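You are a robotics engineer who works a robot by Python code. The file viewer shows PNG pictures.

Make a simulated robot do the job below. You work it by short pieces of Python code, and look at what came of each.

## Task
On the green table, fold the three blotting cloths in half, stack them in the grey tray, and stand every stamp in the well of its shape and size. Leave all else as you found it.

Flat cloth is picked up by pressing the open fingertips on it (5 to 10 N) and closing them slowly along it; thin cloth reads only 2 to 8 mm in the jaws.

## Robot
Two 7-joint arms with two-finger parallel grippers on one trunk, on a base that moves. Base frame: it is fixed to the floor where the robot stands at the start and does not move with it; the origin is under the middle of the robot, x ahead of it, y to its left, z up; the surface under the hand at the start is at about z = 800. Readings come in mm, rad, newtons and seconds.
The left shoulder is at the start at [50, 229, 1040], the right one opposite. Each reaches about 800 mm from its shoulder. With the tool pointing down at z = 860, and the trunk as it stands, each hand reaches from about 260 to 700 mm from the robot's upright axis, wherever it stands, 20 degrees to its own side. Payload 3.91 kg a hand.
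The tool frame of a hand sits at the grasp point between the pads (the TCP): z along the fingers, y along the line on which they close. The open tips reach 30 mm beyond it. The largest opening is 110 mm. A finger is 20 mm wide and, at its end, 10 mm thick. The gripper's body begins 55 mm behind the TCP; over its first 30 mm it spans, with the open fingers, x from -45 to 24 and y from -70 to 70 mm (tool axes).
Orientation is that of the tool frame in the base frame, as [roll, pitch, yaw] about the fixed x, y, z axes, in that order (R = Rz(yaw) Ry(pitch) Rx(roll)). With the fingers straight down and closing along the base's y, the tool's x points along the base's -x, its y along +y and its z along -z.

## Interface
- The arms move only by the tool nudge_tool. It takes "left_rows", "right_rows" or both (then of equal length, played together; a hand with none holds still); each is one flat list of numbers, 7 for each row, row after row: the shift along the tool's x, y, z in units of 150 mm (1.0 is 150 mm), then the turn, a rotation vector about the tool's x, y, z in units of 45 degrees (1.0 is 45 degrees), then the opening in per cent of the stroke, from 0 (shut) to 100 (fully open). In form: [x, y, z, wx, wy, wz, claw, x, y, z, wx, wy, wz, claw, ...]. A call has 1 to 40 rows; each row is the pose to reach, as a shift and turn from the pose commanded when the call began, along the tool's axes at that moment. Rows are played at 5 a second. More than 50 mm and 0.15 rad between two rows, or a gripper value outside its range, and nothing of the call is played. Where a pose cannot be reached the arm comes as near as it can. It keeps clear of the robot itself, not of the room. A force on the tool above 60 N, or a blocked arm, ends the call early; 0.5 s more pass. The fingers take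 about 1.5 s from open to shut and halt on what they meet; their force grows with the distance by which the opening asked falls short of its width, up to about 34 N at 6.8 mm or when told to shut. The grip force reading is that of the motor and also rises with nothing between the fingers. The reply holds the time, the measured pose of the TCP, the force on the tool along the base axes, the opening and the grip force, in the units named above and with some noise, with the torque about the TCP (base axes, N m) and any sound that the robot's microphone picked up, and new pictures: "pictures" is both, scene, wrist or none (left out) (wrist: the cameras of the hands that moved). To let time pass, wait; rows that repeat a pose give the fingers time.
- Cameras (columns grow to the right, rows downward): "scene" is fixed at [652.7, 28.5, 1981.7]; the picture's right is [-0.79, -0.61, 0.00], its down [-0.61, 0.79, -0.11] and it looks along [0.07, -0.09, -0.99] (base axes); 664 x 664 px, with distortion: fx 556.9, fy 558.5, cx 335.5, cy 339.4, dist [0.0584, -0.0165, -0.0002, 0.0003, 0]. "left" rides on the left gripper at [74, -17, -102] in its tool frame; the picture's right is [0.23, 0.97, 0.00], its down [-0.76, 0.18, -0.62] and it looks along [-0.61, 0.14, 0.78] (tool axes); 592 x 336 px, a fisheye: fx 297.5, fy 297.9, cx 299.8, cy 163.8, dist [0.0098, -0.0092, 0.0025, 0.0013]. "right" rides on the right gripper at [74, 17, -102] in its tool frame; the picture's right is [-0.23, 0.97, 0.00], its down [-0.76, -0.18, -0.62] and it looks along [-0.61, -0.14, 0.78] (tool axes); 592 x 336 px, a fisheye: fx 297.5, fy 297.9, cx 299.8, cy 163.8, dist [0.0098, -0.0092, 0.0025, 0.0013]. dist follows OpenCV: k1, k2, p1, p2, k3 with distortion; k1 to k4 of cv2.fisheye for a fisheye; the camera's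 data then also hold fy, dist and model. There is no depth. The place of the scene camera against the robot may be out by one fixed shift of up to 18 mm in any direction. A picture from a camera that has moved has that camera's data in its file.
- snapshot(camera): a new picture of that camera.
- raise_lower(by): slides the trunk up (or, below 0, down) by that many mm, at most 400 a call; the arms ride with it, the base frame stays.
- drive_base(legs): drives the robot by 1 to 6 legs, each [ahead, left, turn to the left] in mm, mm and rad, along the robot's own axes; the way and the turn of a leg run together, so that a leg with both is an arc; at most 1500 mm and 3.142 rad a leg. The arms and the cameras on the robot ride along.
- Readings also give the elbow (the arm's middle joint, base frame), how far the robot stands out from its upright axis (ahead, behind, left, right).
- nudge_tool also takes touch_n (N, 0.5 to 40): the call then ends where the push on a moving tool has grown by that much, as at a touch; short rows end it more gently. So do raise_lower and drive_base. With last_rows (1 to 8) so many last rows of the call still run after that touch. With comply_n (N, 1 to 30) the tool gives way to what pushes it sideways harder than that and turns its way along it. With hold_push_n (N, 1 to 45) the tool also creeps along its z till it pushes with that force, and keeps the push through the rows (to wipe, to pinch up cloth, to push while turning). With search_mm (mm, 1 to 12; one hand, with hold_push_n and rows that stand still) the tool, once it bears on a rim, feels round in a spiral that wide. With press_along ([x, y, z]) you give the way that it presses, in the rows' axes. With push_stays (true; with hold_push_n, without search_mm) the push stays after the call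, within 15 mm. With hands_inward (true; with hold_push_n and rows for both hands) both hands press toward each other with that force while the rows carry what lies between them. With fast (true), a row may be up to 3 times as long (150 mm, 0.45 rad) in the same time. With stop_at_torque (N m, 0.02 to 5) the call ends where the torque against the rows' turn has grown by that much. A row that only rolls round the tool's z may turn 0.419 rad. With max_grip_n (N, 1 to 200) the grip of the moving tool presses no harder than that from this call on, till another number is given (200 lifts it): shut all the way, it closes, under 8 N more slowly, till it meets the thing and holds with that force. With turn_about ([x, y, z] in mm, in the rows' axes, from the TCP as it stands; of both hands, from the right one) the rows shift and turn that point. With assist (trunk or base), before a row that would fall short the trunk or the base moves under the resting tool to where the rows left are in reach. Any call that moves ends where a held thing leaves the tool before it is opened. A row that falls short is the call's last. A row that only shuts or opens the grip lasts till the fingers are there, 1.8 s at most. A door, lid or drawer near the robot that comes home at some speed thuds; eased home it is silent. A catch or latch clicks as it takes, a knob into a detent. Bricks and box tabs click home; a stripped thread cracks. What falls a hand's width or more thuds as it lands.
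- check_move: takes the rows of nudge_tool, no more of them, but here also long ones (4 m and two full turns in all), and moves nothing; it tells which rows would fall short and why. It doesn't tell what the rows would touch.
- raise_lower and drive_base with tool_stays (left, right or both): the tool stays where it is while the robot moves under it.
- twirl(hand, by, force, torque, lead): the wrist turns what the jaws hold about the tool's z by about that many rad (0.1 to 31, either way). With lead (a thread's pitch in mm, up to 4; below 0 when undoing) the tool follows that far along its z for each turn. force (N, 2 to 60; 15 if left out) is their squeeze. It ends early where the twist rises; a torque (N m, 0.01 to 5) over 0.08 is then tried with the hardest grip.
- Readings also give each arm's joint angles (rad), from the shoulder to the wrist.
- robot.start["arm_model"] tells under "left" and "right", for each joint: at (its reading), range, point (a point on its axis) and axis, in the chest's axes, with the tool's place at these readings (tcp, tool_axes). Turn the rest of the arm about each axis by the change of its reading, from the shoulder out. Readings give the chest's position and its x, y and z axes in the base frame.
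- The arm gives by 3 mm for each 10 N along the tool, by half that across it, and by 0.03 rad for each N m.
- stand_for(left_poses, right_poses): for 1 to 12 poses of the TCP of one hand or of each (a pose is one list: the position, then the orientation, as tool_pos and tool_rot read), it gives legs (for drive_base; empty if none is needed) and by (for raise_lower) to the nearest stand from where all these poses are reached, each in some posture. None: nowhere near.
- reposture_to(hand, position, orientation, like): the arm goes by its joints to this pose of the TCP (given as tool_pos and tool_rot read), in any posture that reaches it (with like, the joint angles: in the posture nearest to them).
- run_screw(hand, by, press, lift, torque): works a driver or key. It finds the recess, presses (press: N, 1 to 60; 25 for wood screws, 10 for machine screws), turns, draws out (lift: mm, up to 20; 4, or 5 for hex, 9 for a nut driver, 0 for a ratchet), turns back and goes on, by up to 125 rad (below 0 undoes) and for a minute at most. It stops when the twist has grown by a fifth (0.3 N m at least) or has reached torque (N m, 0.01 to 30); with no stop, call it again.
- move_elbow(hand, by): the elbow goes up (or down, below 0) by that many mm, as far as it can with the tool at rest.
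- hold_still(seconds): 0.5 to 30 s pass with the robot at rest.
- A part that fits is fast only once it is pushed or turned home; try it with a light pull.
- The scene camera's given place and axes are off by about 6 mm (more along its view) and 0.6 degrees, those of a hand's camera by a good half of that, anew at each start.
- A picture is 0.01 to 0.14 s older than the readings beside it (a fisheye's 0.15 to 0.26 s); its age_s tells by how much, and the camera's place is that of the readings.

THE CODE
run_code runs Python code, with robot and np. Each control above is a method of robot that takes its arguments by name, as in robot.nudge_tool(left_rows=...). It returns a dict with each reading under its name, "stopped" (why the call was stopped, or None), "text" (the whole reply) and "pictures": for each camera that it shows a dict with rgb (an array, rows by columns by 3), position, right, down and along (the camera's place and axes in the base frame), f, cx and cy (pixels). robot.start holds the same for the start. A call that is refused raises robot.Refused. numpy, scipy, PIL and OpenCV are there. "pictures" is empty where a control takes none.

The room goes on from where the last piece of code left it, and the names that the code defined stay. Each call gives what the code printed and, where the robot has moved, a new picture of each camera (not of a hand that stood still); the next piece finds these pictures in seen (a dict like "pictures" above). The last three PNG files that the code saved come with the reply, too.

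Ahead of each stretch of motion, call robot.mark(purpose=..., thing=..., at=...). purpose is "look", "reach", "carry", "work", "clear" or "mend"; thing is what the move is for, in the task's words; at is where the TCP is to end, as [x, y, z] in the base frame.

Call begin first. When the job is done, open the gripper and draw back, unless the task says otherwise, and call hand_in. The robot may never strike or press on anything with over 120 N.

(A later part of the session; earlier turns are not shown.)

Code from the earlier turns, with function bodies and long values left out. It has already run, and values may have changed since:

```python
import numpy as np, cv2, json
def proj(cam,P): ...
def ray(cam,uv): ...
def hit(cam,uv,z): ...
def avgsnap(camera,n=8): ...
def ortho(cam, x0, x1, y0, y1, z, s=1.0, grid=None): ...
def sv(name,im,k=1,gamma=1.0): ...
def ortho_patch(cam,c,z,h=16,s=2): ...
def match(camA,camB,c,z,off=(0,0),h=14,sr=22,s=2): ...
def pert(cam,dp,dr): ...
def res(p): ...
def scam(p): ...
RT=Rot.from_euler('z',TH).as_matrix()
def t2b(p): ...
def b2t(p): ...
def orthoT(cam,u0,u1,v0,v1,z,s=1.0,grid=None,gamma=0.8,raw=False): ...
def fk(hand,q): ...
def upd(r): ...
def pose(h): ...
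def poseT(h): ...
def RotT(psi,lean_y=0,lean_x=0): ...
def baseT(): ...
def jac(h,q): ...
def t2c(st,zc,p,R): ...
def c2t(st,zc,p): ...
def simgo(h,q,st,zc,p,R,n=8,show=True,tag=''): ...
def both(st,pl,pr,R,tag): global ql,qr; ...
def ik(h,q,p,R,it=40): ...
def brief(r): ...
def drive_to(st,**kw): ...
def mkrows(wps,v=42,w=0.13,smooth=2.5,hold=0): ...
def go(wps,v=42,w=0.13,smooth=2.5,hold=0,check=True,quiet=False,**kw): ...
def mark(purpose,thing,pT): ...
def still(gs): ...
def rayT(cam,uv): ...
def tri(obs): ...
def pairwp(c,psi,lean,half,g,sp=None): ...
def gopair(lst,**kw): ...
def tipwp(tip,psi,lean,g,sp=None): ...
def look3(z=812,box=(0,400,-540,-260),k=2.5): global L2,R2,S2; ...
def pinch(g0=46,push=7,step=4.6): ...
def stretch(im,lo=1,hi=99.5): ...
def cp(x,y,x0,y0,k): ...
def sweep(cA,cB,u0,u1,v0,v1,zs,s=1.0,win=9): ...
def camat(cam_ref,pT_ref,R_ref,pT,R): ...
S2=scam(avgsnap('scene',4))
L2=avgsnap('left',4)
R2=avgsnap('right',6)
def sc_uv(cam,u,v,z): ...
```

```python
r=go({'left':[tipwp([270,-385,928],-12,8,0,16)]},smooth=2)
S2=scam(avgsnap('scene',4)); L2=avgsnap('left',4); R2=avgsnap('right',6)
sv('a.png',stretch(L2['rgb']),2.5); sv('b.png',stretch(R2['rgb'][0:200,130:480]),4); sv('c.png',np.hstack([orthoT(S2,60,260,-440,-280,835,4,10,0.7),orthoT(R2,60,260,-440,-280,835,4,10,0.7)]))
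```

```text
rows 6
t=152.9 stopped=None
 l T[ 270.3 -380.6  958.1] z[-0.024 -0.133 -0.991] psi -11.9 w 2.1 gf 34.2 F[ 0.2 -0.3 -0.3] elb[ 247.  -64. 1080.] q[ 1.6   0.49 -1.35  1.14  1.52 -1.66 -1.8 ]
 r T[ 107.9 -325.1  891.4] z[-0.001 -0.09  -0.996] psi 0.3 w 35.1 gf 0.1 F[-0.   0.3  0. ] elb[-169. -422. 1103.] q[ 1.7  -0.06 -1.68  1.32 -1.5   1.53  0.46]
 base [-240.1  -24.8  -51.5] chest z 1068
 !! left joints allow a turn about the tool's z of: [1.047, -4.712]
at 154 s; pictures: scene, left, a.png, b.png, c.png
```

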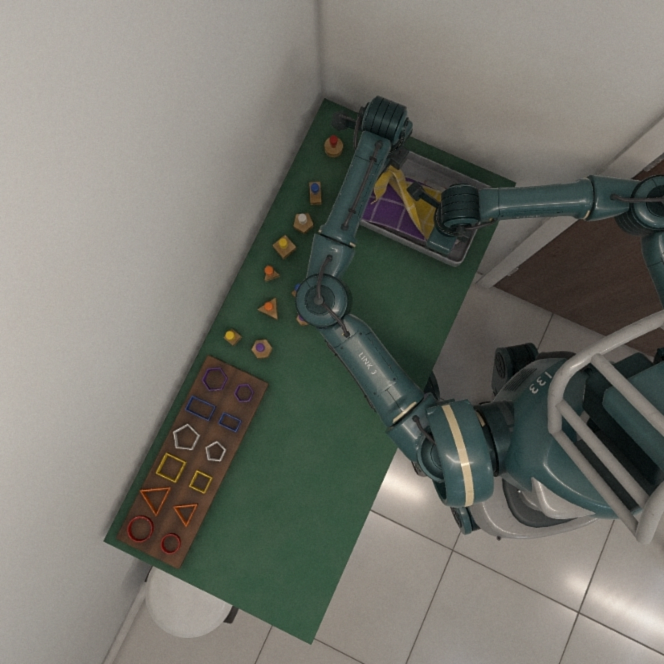

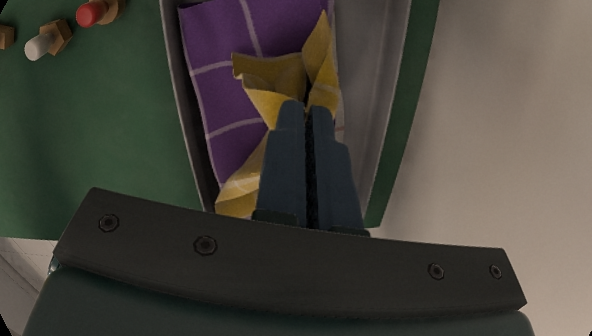

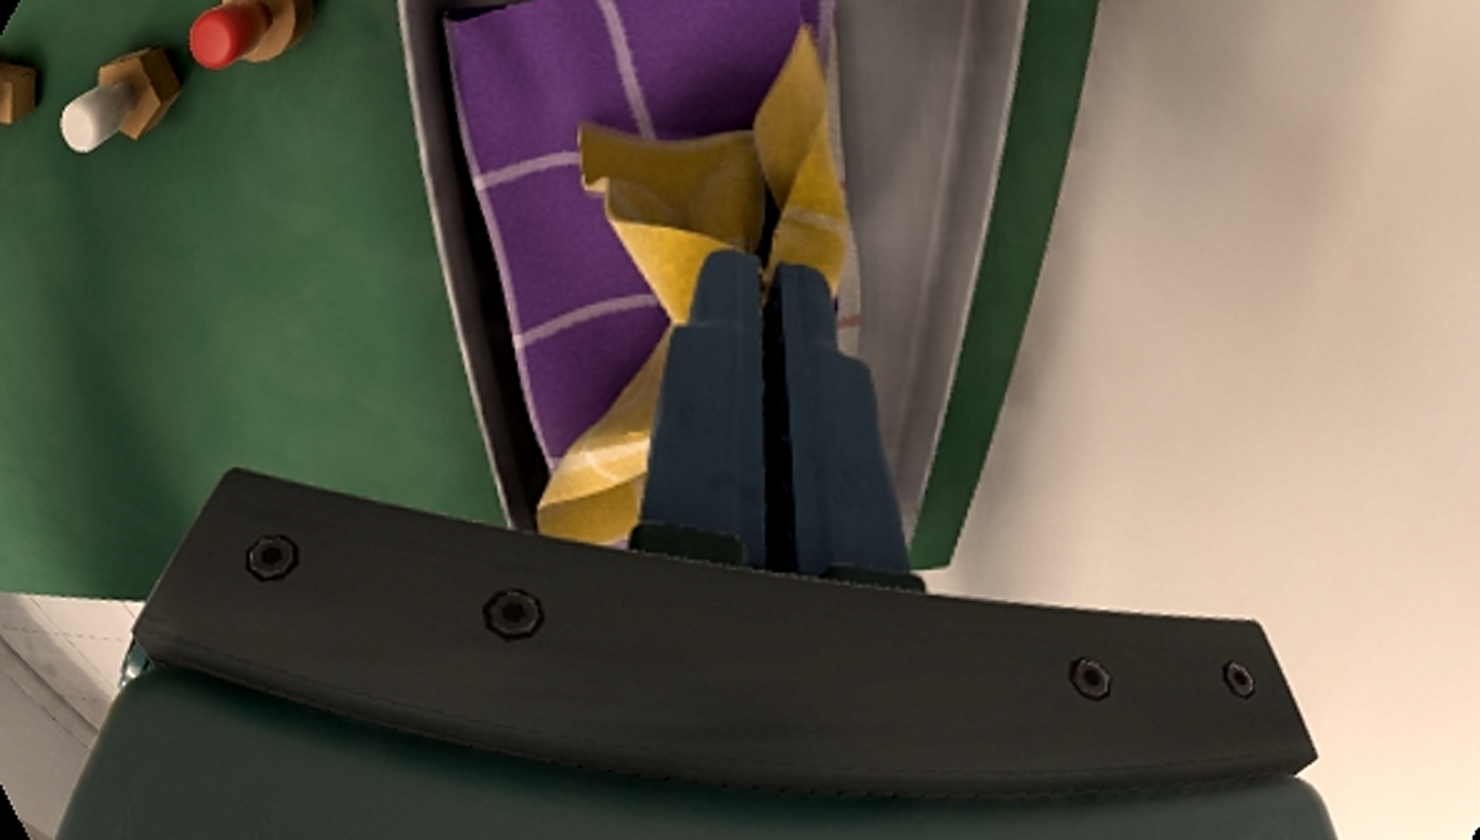

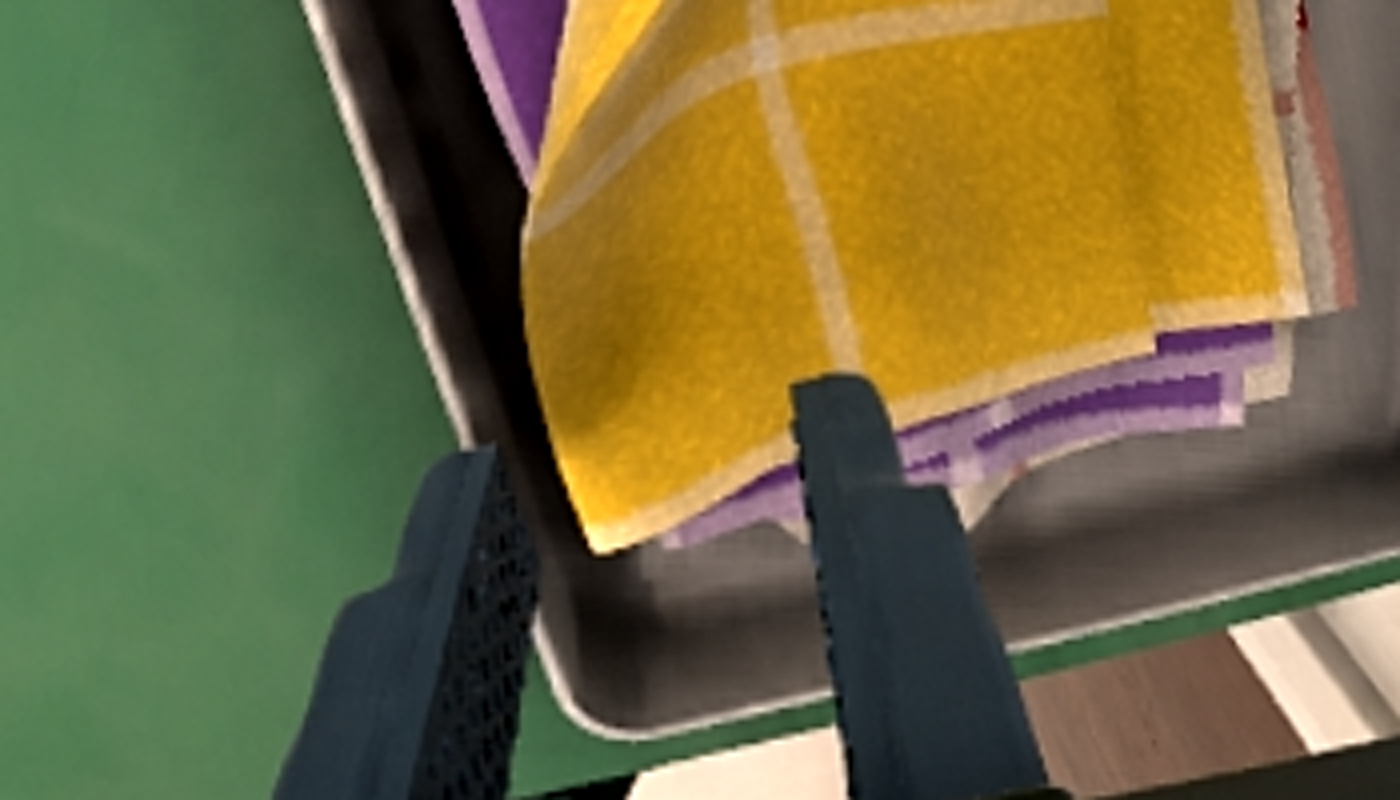

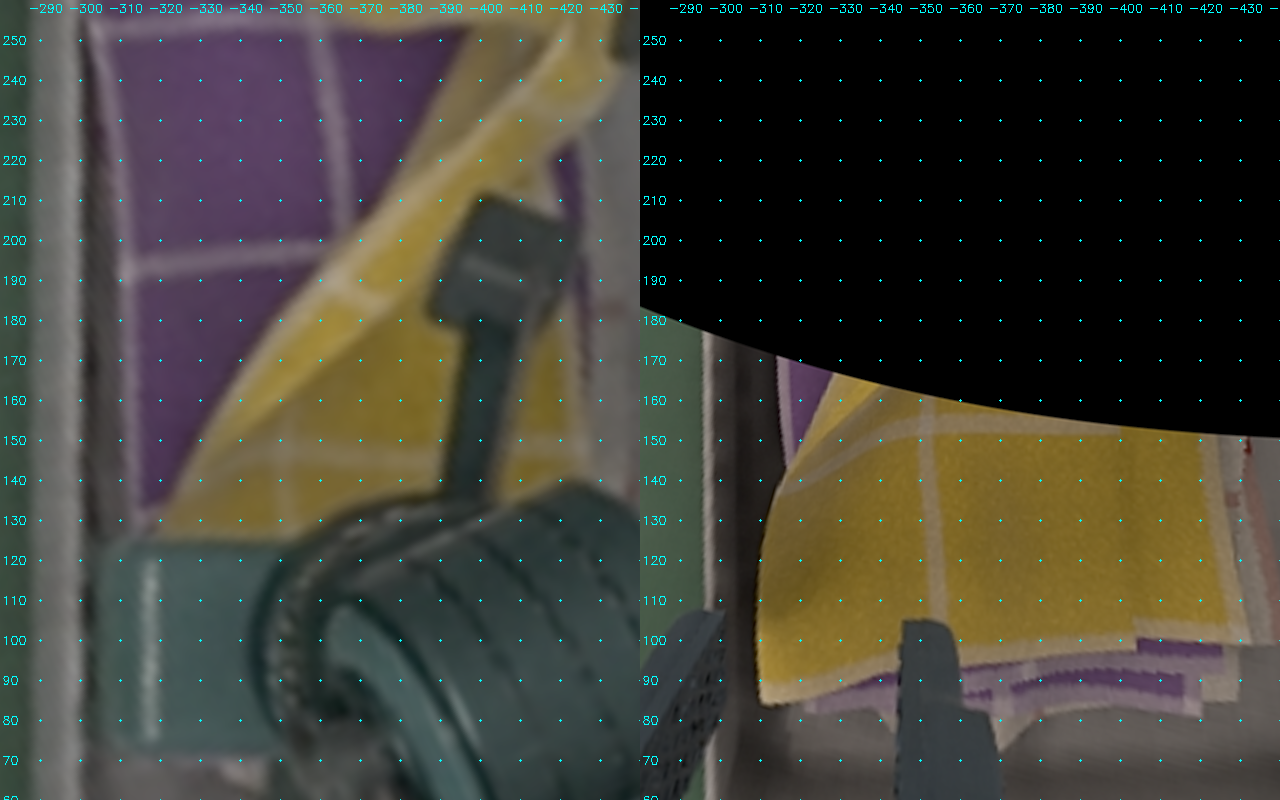

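```python
import inspect
print(poseT('left'),poseT('right'),baseT())
R2=avgsnap('right',4); L2=avgsnap('left',4); S2=avgsnap('scene',4)
sv('a.png',R2['rgb'],2); sv('b.png',L2['rgb'],2); sv('c.png',S2['rgb'],1.5)
```

```text
(array([ 270.2864, -380.6407,  958.1   ]), Rotation.from_matrix(array([[ 0.9786, -0.2046, -0.024 ],
                            [-0.2059, -0.9695, -0.1331],
                            [ 0.004 ,  0.1352, -0.9908]]))) (array([ 107.8606, -325.0747,  891.4   ]), Rotation.from_matrix(array([[ 1.    ,  0.0058, -0.0015],
                            [ 0.0056, -0.9959, -0.0905],
                            [-0.002 ,  0.0905, -0.9959]]))) (array([-240.067 ,  -24.8306,  -51.4747]), np.float64(1067.5))
at 154 s; pictures: a.png, b.png, c.png
```

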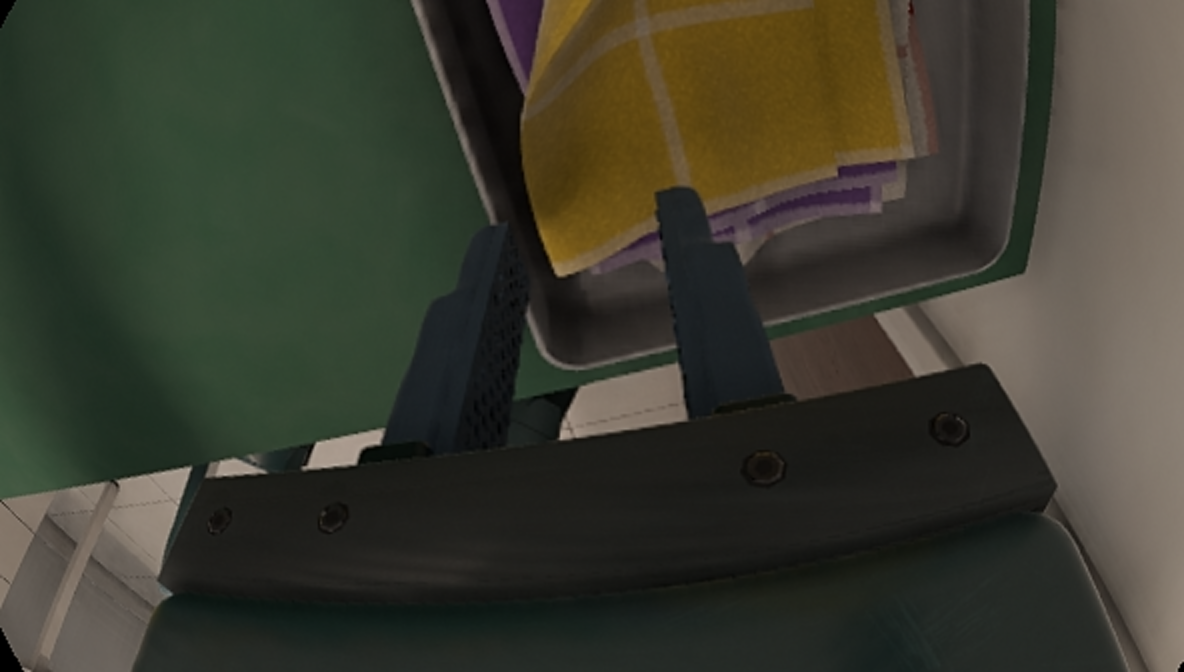

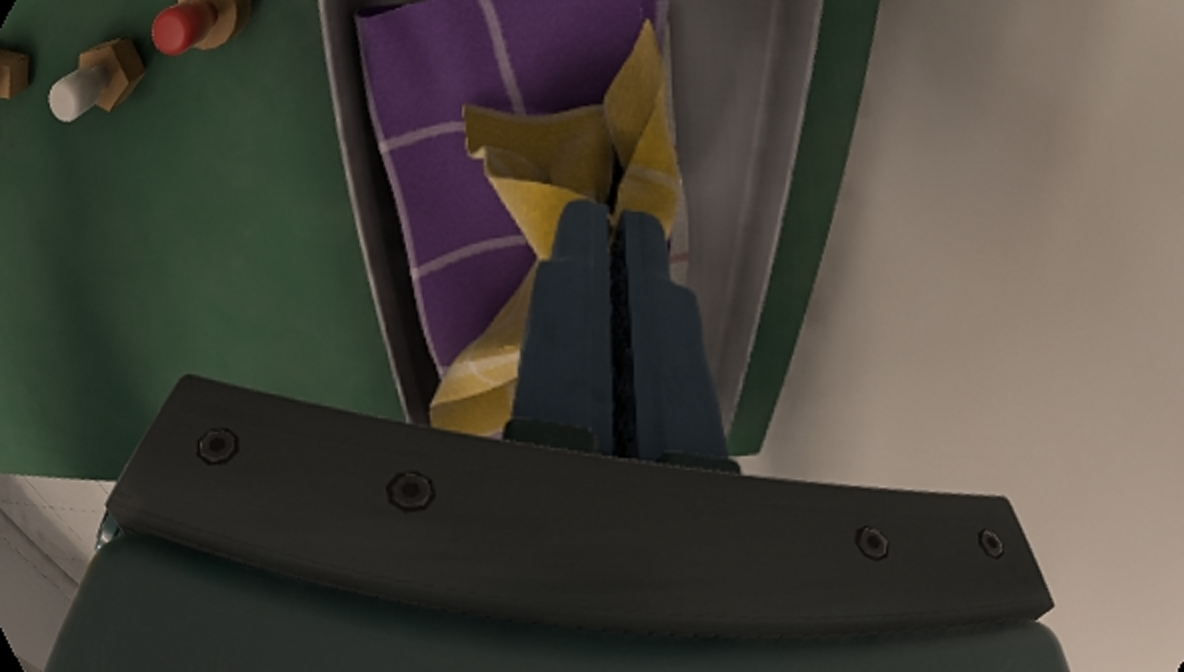

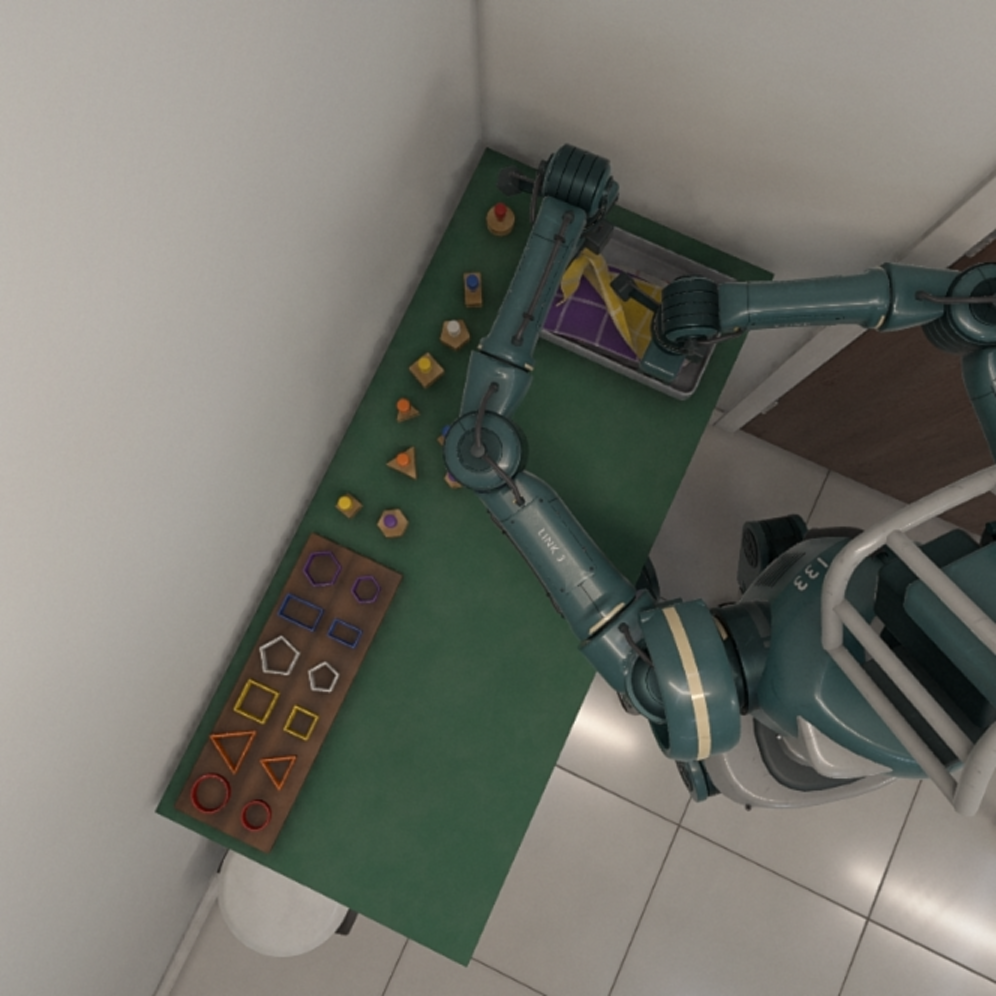

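```python
S2=scam(avgsnap('scene',10))
sv('c.png',orthoT(S2,20,360,-500,-260,835,3.5,20,0.7))
sv('a.png',R2['rgb'][0:200,200:500],4,0.7)
sv('b.png',L2['rgb'][0:240,170:400],4,0.7)
for uv in [(280,137),(263,90),(262,60),(266,45),(275,10)]:
    o,d=rayT(R2,uv); print(uv,[np.round(o+d*(z-o[2])/d[2]) for z in (825,835,845,855,865)])
for uv in [(216,205),(222,190),(245,165),(265,135)]:
    o,d=rayT(L2,uv); print('L',uv,[np.round(o+d*(z-o[2])/d[2]) for z in (835,845,855,865,880)])
```

```text
(280, 137) [array([  79., -310.,  825.]), array([  85., -312.,  835.]), array([  91., -313.,  845.]), array([  97., -314.,  855.]), array([ 103., -315.,  865.])]
(263, 90) [array([ 114., -309.,  825.]), array([ 118., -310.,  835.]), array([ 123., -312.,  845.]), array([ 127., -313.,  855.]), array([ 131., -314.,  865.])]
(262, 60) [array([ 133., -314.,  825.]), array([ 136., -315.,  835.]), array([ 139., -316.,  845.]), array([ 142., -317.,  855.]), array([ 145., -318.,  865.])]
(266, 45) [array([ 141., -318.,  825.]), array([ 144., -319.,  835.]), array([ 146., -320.,  845.]), array([ 149., -321.,  855.]), array([ 151., -322.,  865.])]
(275, 10) [array([ 160., -328.,  825.]), array([ 161., -329.,  835.]), array([ 162., -329.,  845.]), array([ 164., -329.,  855.]), array([ 165., -329.,  865.])]
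L (216, 205) [array([ 110., -309.,  835.]), array([ 120., -312.,  845.]), array([ 131., -314.,  855.]), array([ 142., -317.,  865.]), array([ 158., -321.,  880.])]
L (222, 190) [array([ 132., -320.,  835.]), array([ 142., -322.,  845.]), array([ 151., -324.,  855.]), array([ 161., -326.,  865.]), array([ 176., -329.,  880.])]
L (245, 165) [array([ 164., -347.,  835.]), array([ 172., -348.,  845.]), array([ 180., -349.,  855.]), array([ 189., -349.,  865.]), array([ 201., -351.,  880.])]
L (265, 135) [array([ 197., -368.,  835.]), array([ 204., -368.,  845.]), array([ 211., -368.,  855.]), array([ 217., -368.,  865.]), array([ 228., -368.,  880.])]
at 154 s; pictures: c.png, a.png, b.png
```

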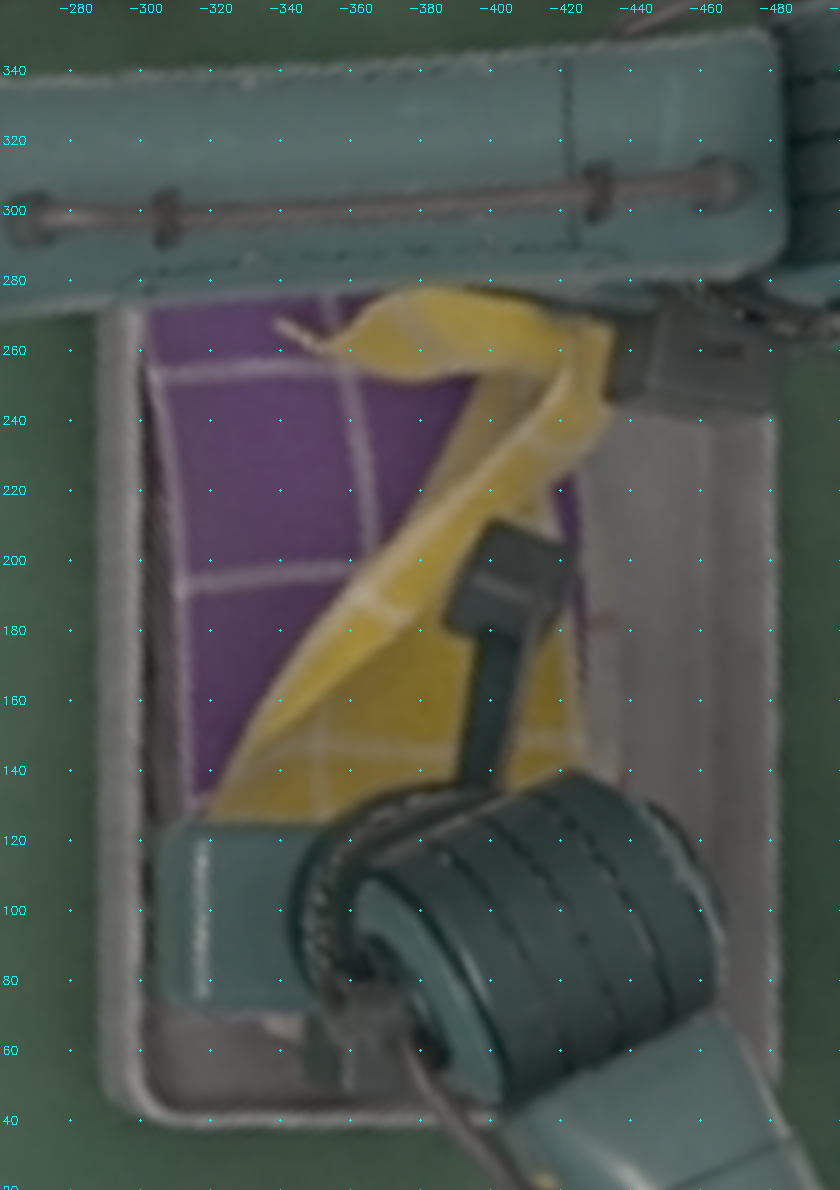

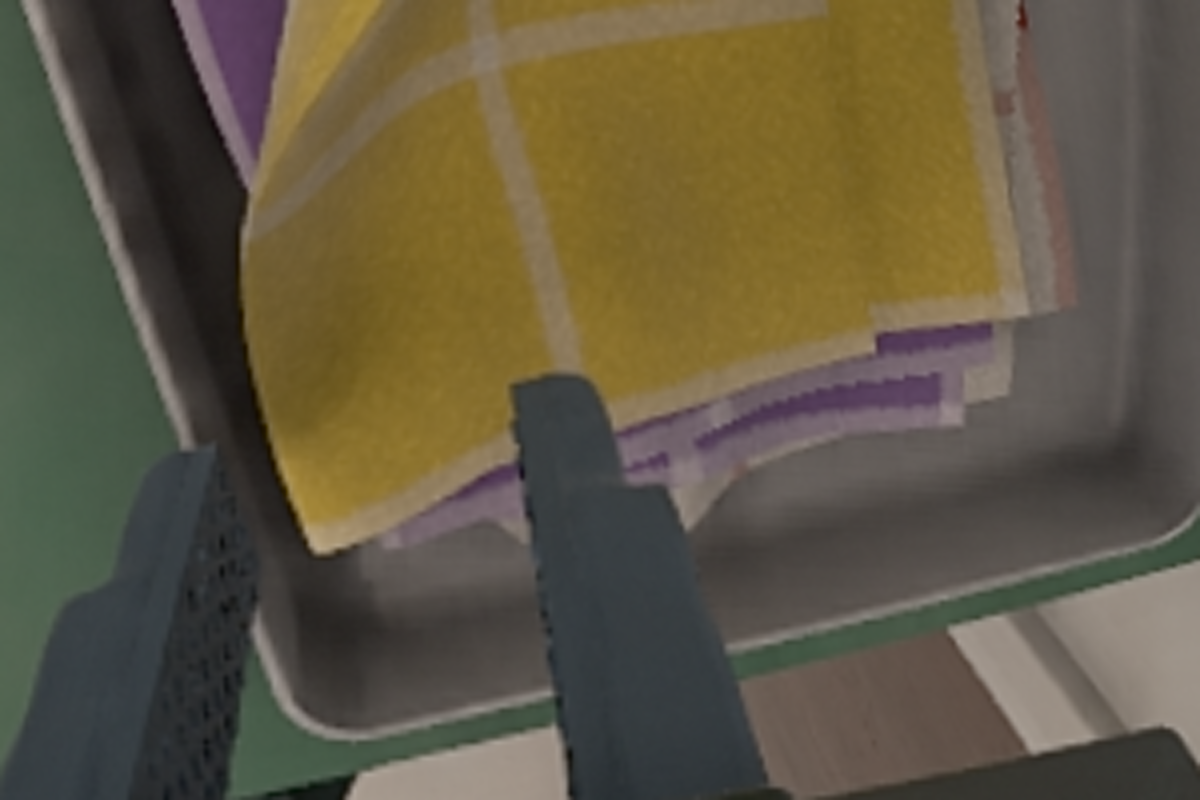

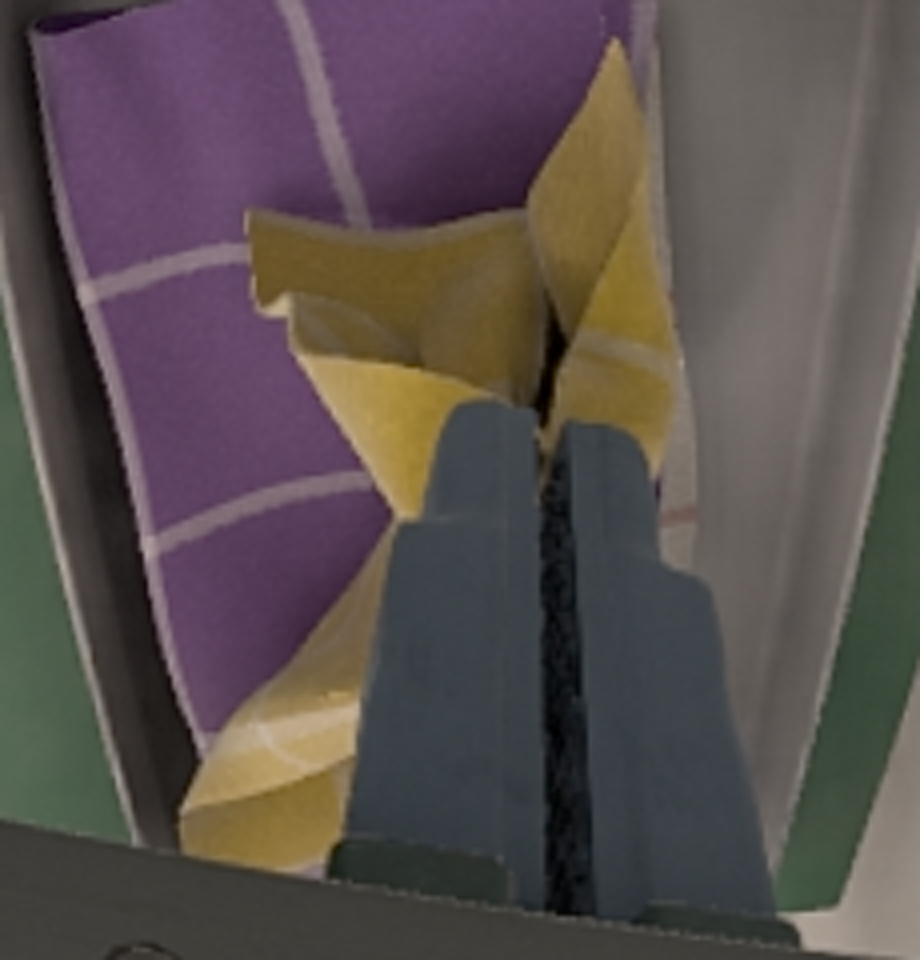

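```python
w=tipwp((276,-420,944),-14,15,0,14)
mark('mend','yellow cloth',w[0])
r=go({'left':[w]})
R3=avgsnap('right',4); L3=avgsnap('left',4); S3=scam(avgsnap('scene',8))
sv('c.png',orthoT(S3,20,360,-500,-260,835,3,20,0.7))
sv('a.png',R3['rgb'][0:200,200:500],4,0.7)
sv('b.png',L3['rgb'][0:260,140:400],3.5,0.7)
```

```text
rows 5
t=155.2 stopped=None
 l T[ 278.3 -412.6  972.4] z[-0.064 -0.254 -0.965] psi -14.4 w 2.1 gf 33.5 F[ 0.2 -0.1 -0.3] elb[ 239.  -77. 1081.] q[ 1.6   0.44 -1.29  1.01  1.53 -1.58 -1.92]
 r T[ 108.  -325.   891.3] z[-0.001 -0.09  -0.996] psi 0.3 w 35.1 gf 0.0 F[ 0.   0.2 -0.1] elb[-169. -422. 1103.] q[ 1.7  -0.06 -1.68  1.32 -1.5   1.53  0.46]
 base [-239.9  -24.8  -51.5] chest z 1068
 !! left joints allow a turn about the tool's z of: [1.047, -4.887]
at 156 s; pictures: scene, left, c.png, a.png, b.png
```

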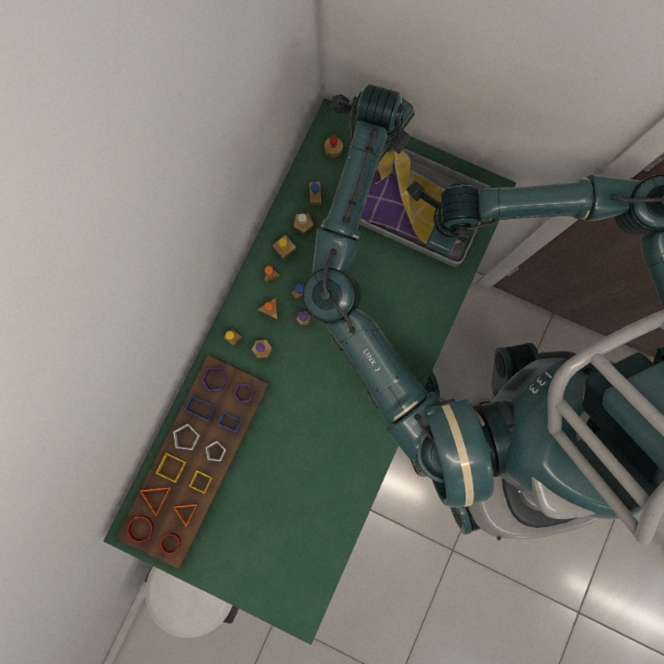

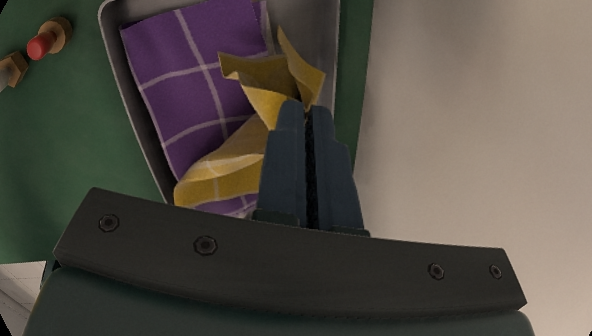

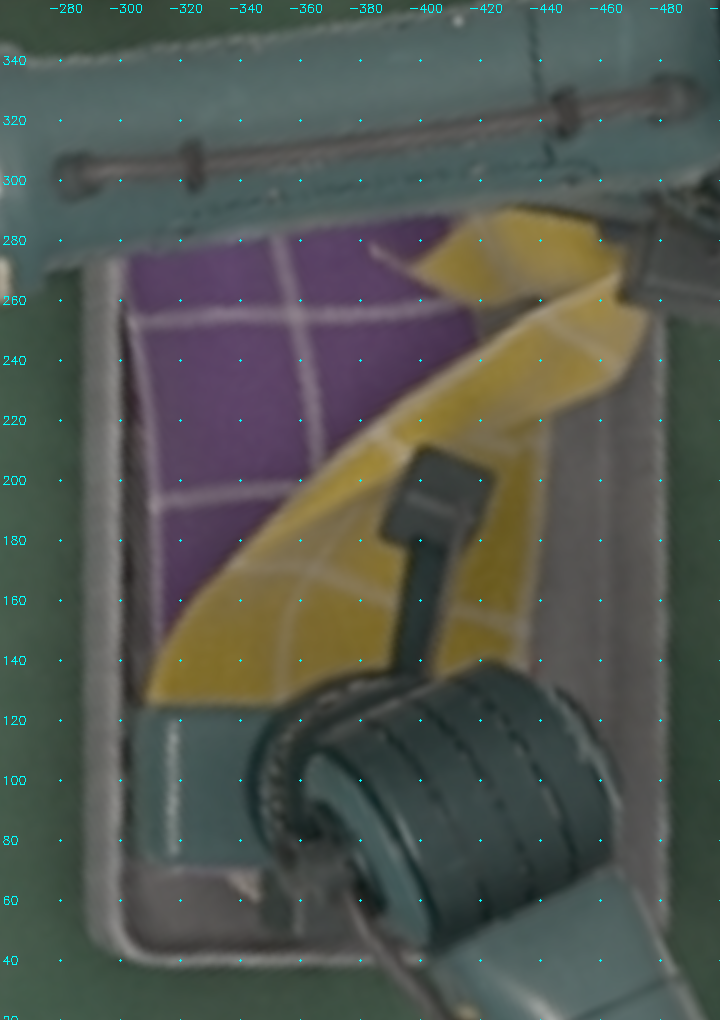

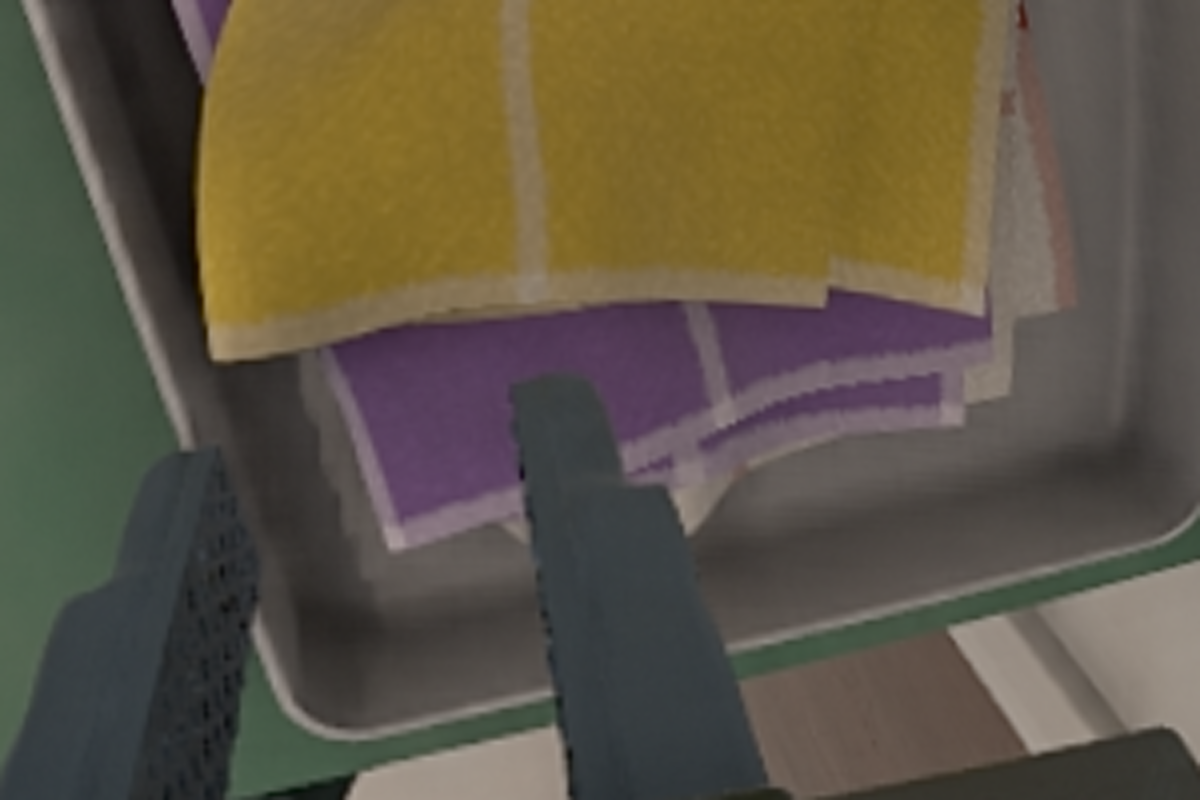

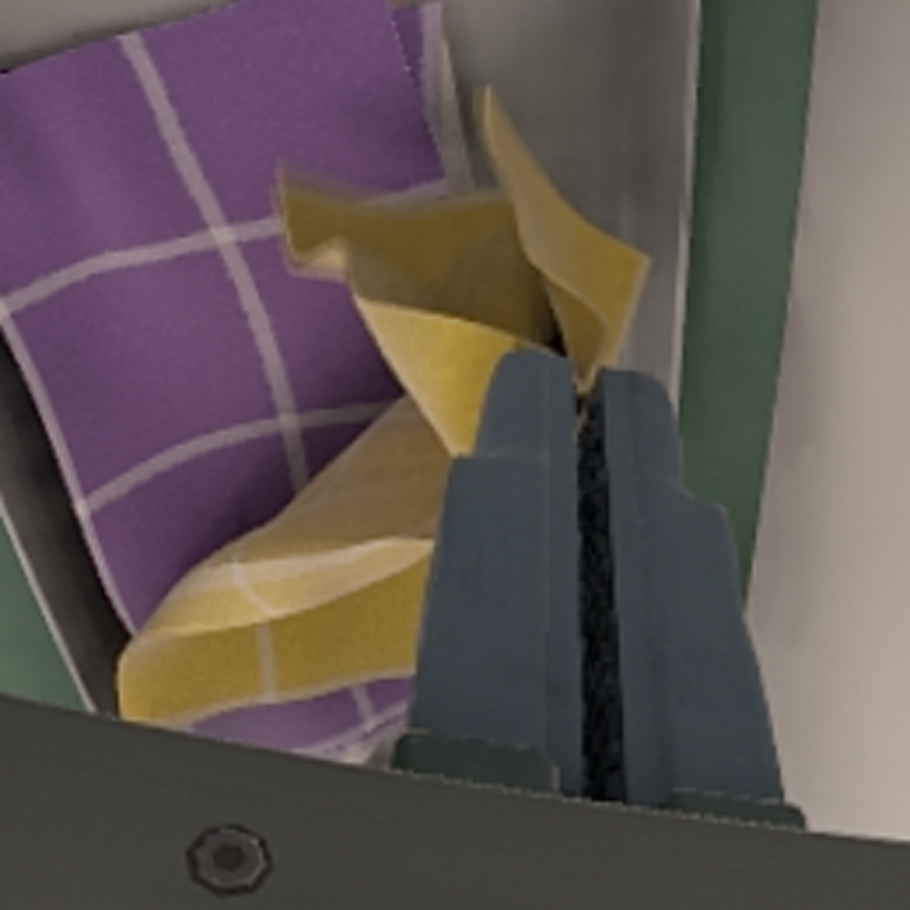

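```python
a=(253,90); b=(140+122/3.5,722/3.5)
print(tri([(R3,a),(L3,b)]))
for uv in [(253,90),(249.5,55),(252,20),(258,0)]:
    o,d=rayT(R3,uv); print(uv,[np.round(o+d*(z-o[2])/d[2]) for z in (830,840,850,860)])
for uv in [(122,722),(118,675),(135,635),(180,590),(237,560),(330,545),(430,540)]:
    uv=(140+uv[0]/3.5,uv[1]/3.5)
    o,d=rayT(L3,uv); print('L',np.round(uv),[np.round(o+d*(z-o[2])/d[2]) for z in (830,840,850,860,880)])
for p in [(128,-308),(145,-312),(160,-323),(172,-338),(215,-385)]:
    uv=proj(S3,t2b(np.array([p[0],p[1],835.]))); o,d=rayT(S3,uv); print('S',[np.round(o+d*(z-o[2])/d[2]) for z in (830,840,850,860,880)])
print(tri([(L3,(140+237/3.5,563/3.5)),(S3,proj(S3,t2b(np.array([215,-385,835.]))))]))
sv('a.png',R3['rgb'],2,0.7)
```

```text
(array([ 123.6543, -305.4781,  843.468 ]), [np.float64(0.756191356048588), np.float64(0.7561913560487702)])
(253, 90) [array([ 118., -304.,  830.]), array([ 122., -306.,  840.]), array([ 126., -307.,  850.]), array([ 130., -309.,  860.])]
(249.5, 55) [array([ 139., -308.,  830.]), array([ 142., -310.,  840.]), array([ 145., -311.,  850.]), array([ 147., -313.,  860.])]
(252, 20) [array([ 158., -315.,  830.]), array([ 160., -316.,  840.]), array([ 161., -317.,  850.]), array([ 163., -318.,  860.])]
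(258, 0) [array([ 168., -321.,  830.]), array([ 169., -322.,  840.]), array([ 170., -323.,  850.]), array([ 171., -323.,  860.])]
L [175. 206.] [array([ 110., -300.,  830.]), array([ 120., -303.,  840.]), array([ 131., -307.,  850.]), array([ 141., -311.,  860.]), array([ 162., -319.,  880.])]
L [174. 193.] [array([ 131., -305.,  830.]), array([ 141., -309.,  840.]), array([ 150., -312.,  850.]), array([ 160., -316.,  860.]), array([ 179., -323.,  880.])]
L [179. 181.] [array([ 146., -316.,  830.]), array([ 155., -319.,  840.]), array([ 164., -322.,  850.]), array([ 173., -325.,  860.]), array([ 191., -331.,  880.])]
L [191. 169.] [array([ 161., -334.,  830.]), array([ 169., -336.,  840.]), array([ 178., -339.,  850.]), array([ 186., -341.,  860.]), array([ 203., -346.,  880.])]
L [208. 160.] [array([ 168., -353.,  830.]), array([ 176., -355.,  840.]), array([ 184., -356.,  850.]), array([ 192., -358.,  860.]), array([ 208., -361.,  880.])]
L [234. 156.] [array([ 167., -381.,  830.]), array([ 175., -381.,  840.]), array([ 183., -381.,  850.]), array([ 191., -382.,  860.]), array([ 208., -383.,  880.])]
L [263. 154.] [array([ 162., -410.,  830.]), array([ 170., -409.,  840.]), array([ 179., -408.,  850.]), array([ 187., -407.,  860.]), array([ 204., -406.,  880.])]
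S [array([ 128., -310.,  830.]), array([ 128., -306.,  840.]), array([ 128., -303.,  850.]), array([ 129., -300.,  860.]), array([ 129., -293.,  880.])]
S [array([ 145., -314.,  830.]), array([ 145., -310.,  840.]), array([ 145., -307.,  850.]), array([ 145., -304.,  860.]), array([ 146., -297.,  880.])]
S [array([ 160., -325.,  830.]), array([ 160., -321.,  840.]), array([ 160., -318.,  850.]), array([ 160., -314.,  860.]), array([ 160., -307.,  880.])]
S [array([ 172., -340.,  830.]), array([ 172., -336.,  840.]), array([ 172., -333.,  850.]), array([ 172., -329.,  860.]), array([ 171., -322.,  880.])]
S [array([ 215., -387.,  830.]), array([ 215., -383.,  840.]), array([ 214., -379.,  850.]), array([ 214., -375.,  860.]), array([ 213., -367.,  880.])]
(array([ 213.015 , -362.6794,  887.862 ]), [np.float64(1.1854389266636929), np.float64(1.1854389266638936)])
at 156 s; pictures: a.png
```

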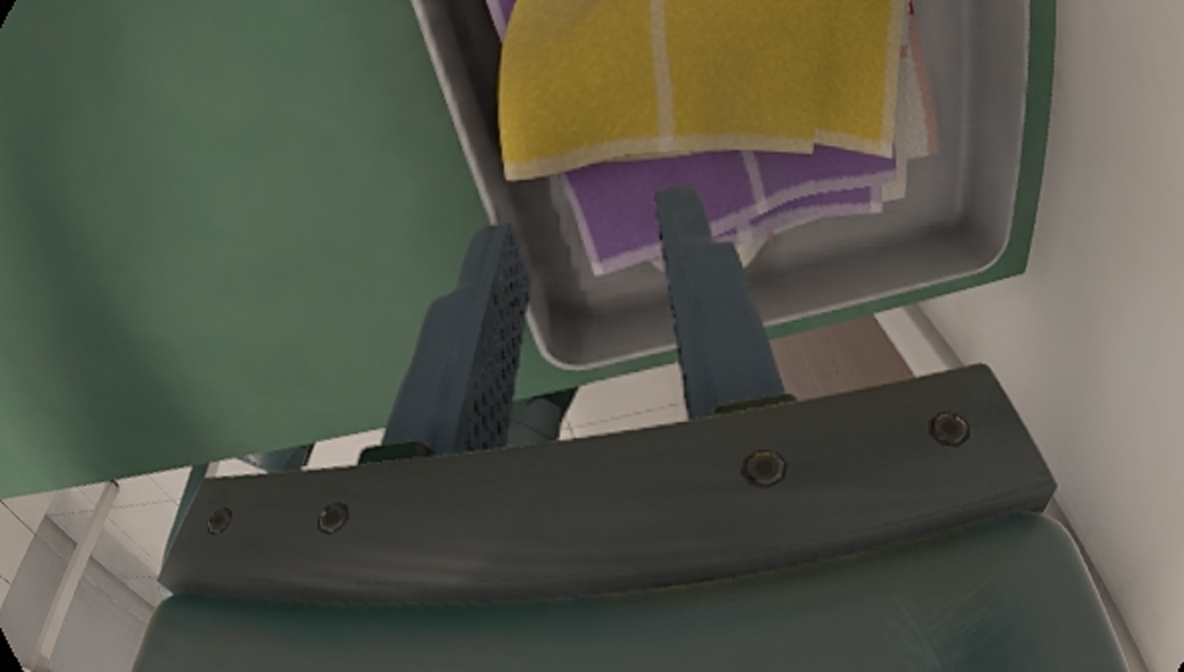

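```python
Rg=RotT(-33,15,-23); zt=Rg.as_matrix()[:,2]
F=np.array([163,-321.5,856.]); n=np.array([0.545,0.839,0]); t=np.array([0.839,-0.545,0])
tip=F-12*n+4*t; tip[2]=840
w1=(tip-58*zt,Rg,25,25); w2=(tip-30*zt,Rg,24,10)
print(tip,w1[0],w2[0])
mark('mend','yellow cloth',w2[0])
r=go({'right':[w1,w2]},smooth=2)
R4=avgsnap('right',3); L4=avgsnap('left',3)
sv('a.png',R4['rgb'][0:230,170:470],4,0.7)
sv('b.png',L4['rgb'][0:260,120:400],3.5,0.7)
```

```text
[ 159.816 -333.748  840.   ] [ 160.5699 -307.2158  891.5701] [ 160.206  -320.0244  866.6742]
rows 11
t=158.4 stopped=None
 l T[ 278.1 -412.7  972.3] z[-0.064 -0.255 -0.965] psi -14.3 w 2.1 gf 33.6 F[ 0.2 -0.3 -0.4] elb[ 239.  -77. 1081.] q[ 1.6   0.44 -1.29  1.01  1.53 -1.58 -1.92]
 r T[ 160.2 -320.3  867.1] z[-0.012 -0.455 -0.89 ] psi -33.3 w 26.2 gf 0.0 F[0.1 0.7 0.4] elb[-111. -342. 1099.] q[ 1.7  -0.38 -1.88  1.02 -1.69  1.57  1.13]
 base [-240.   -25.   -51.5] chest z 1068
 !! right joints allow a turn about the tool's z of: [1.92, -4.014]
at 158 s; pictures: scene, right, a.png, b.png
```

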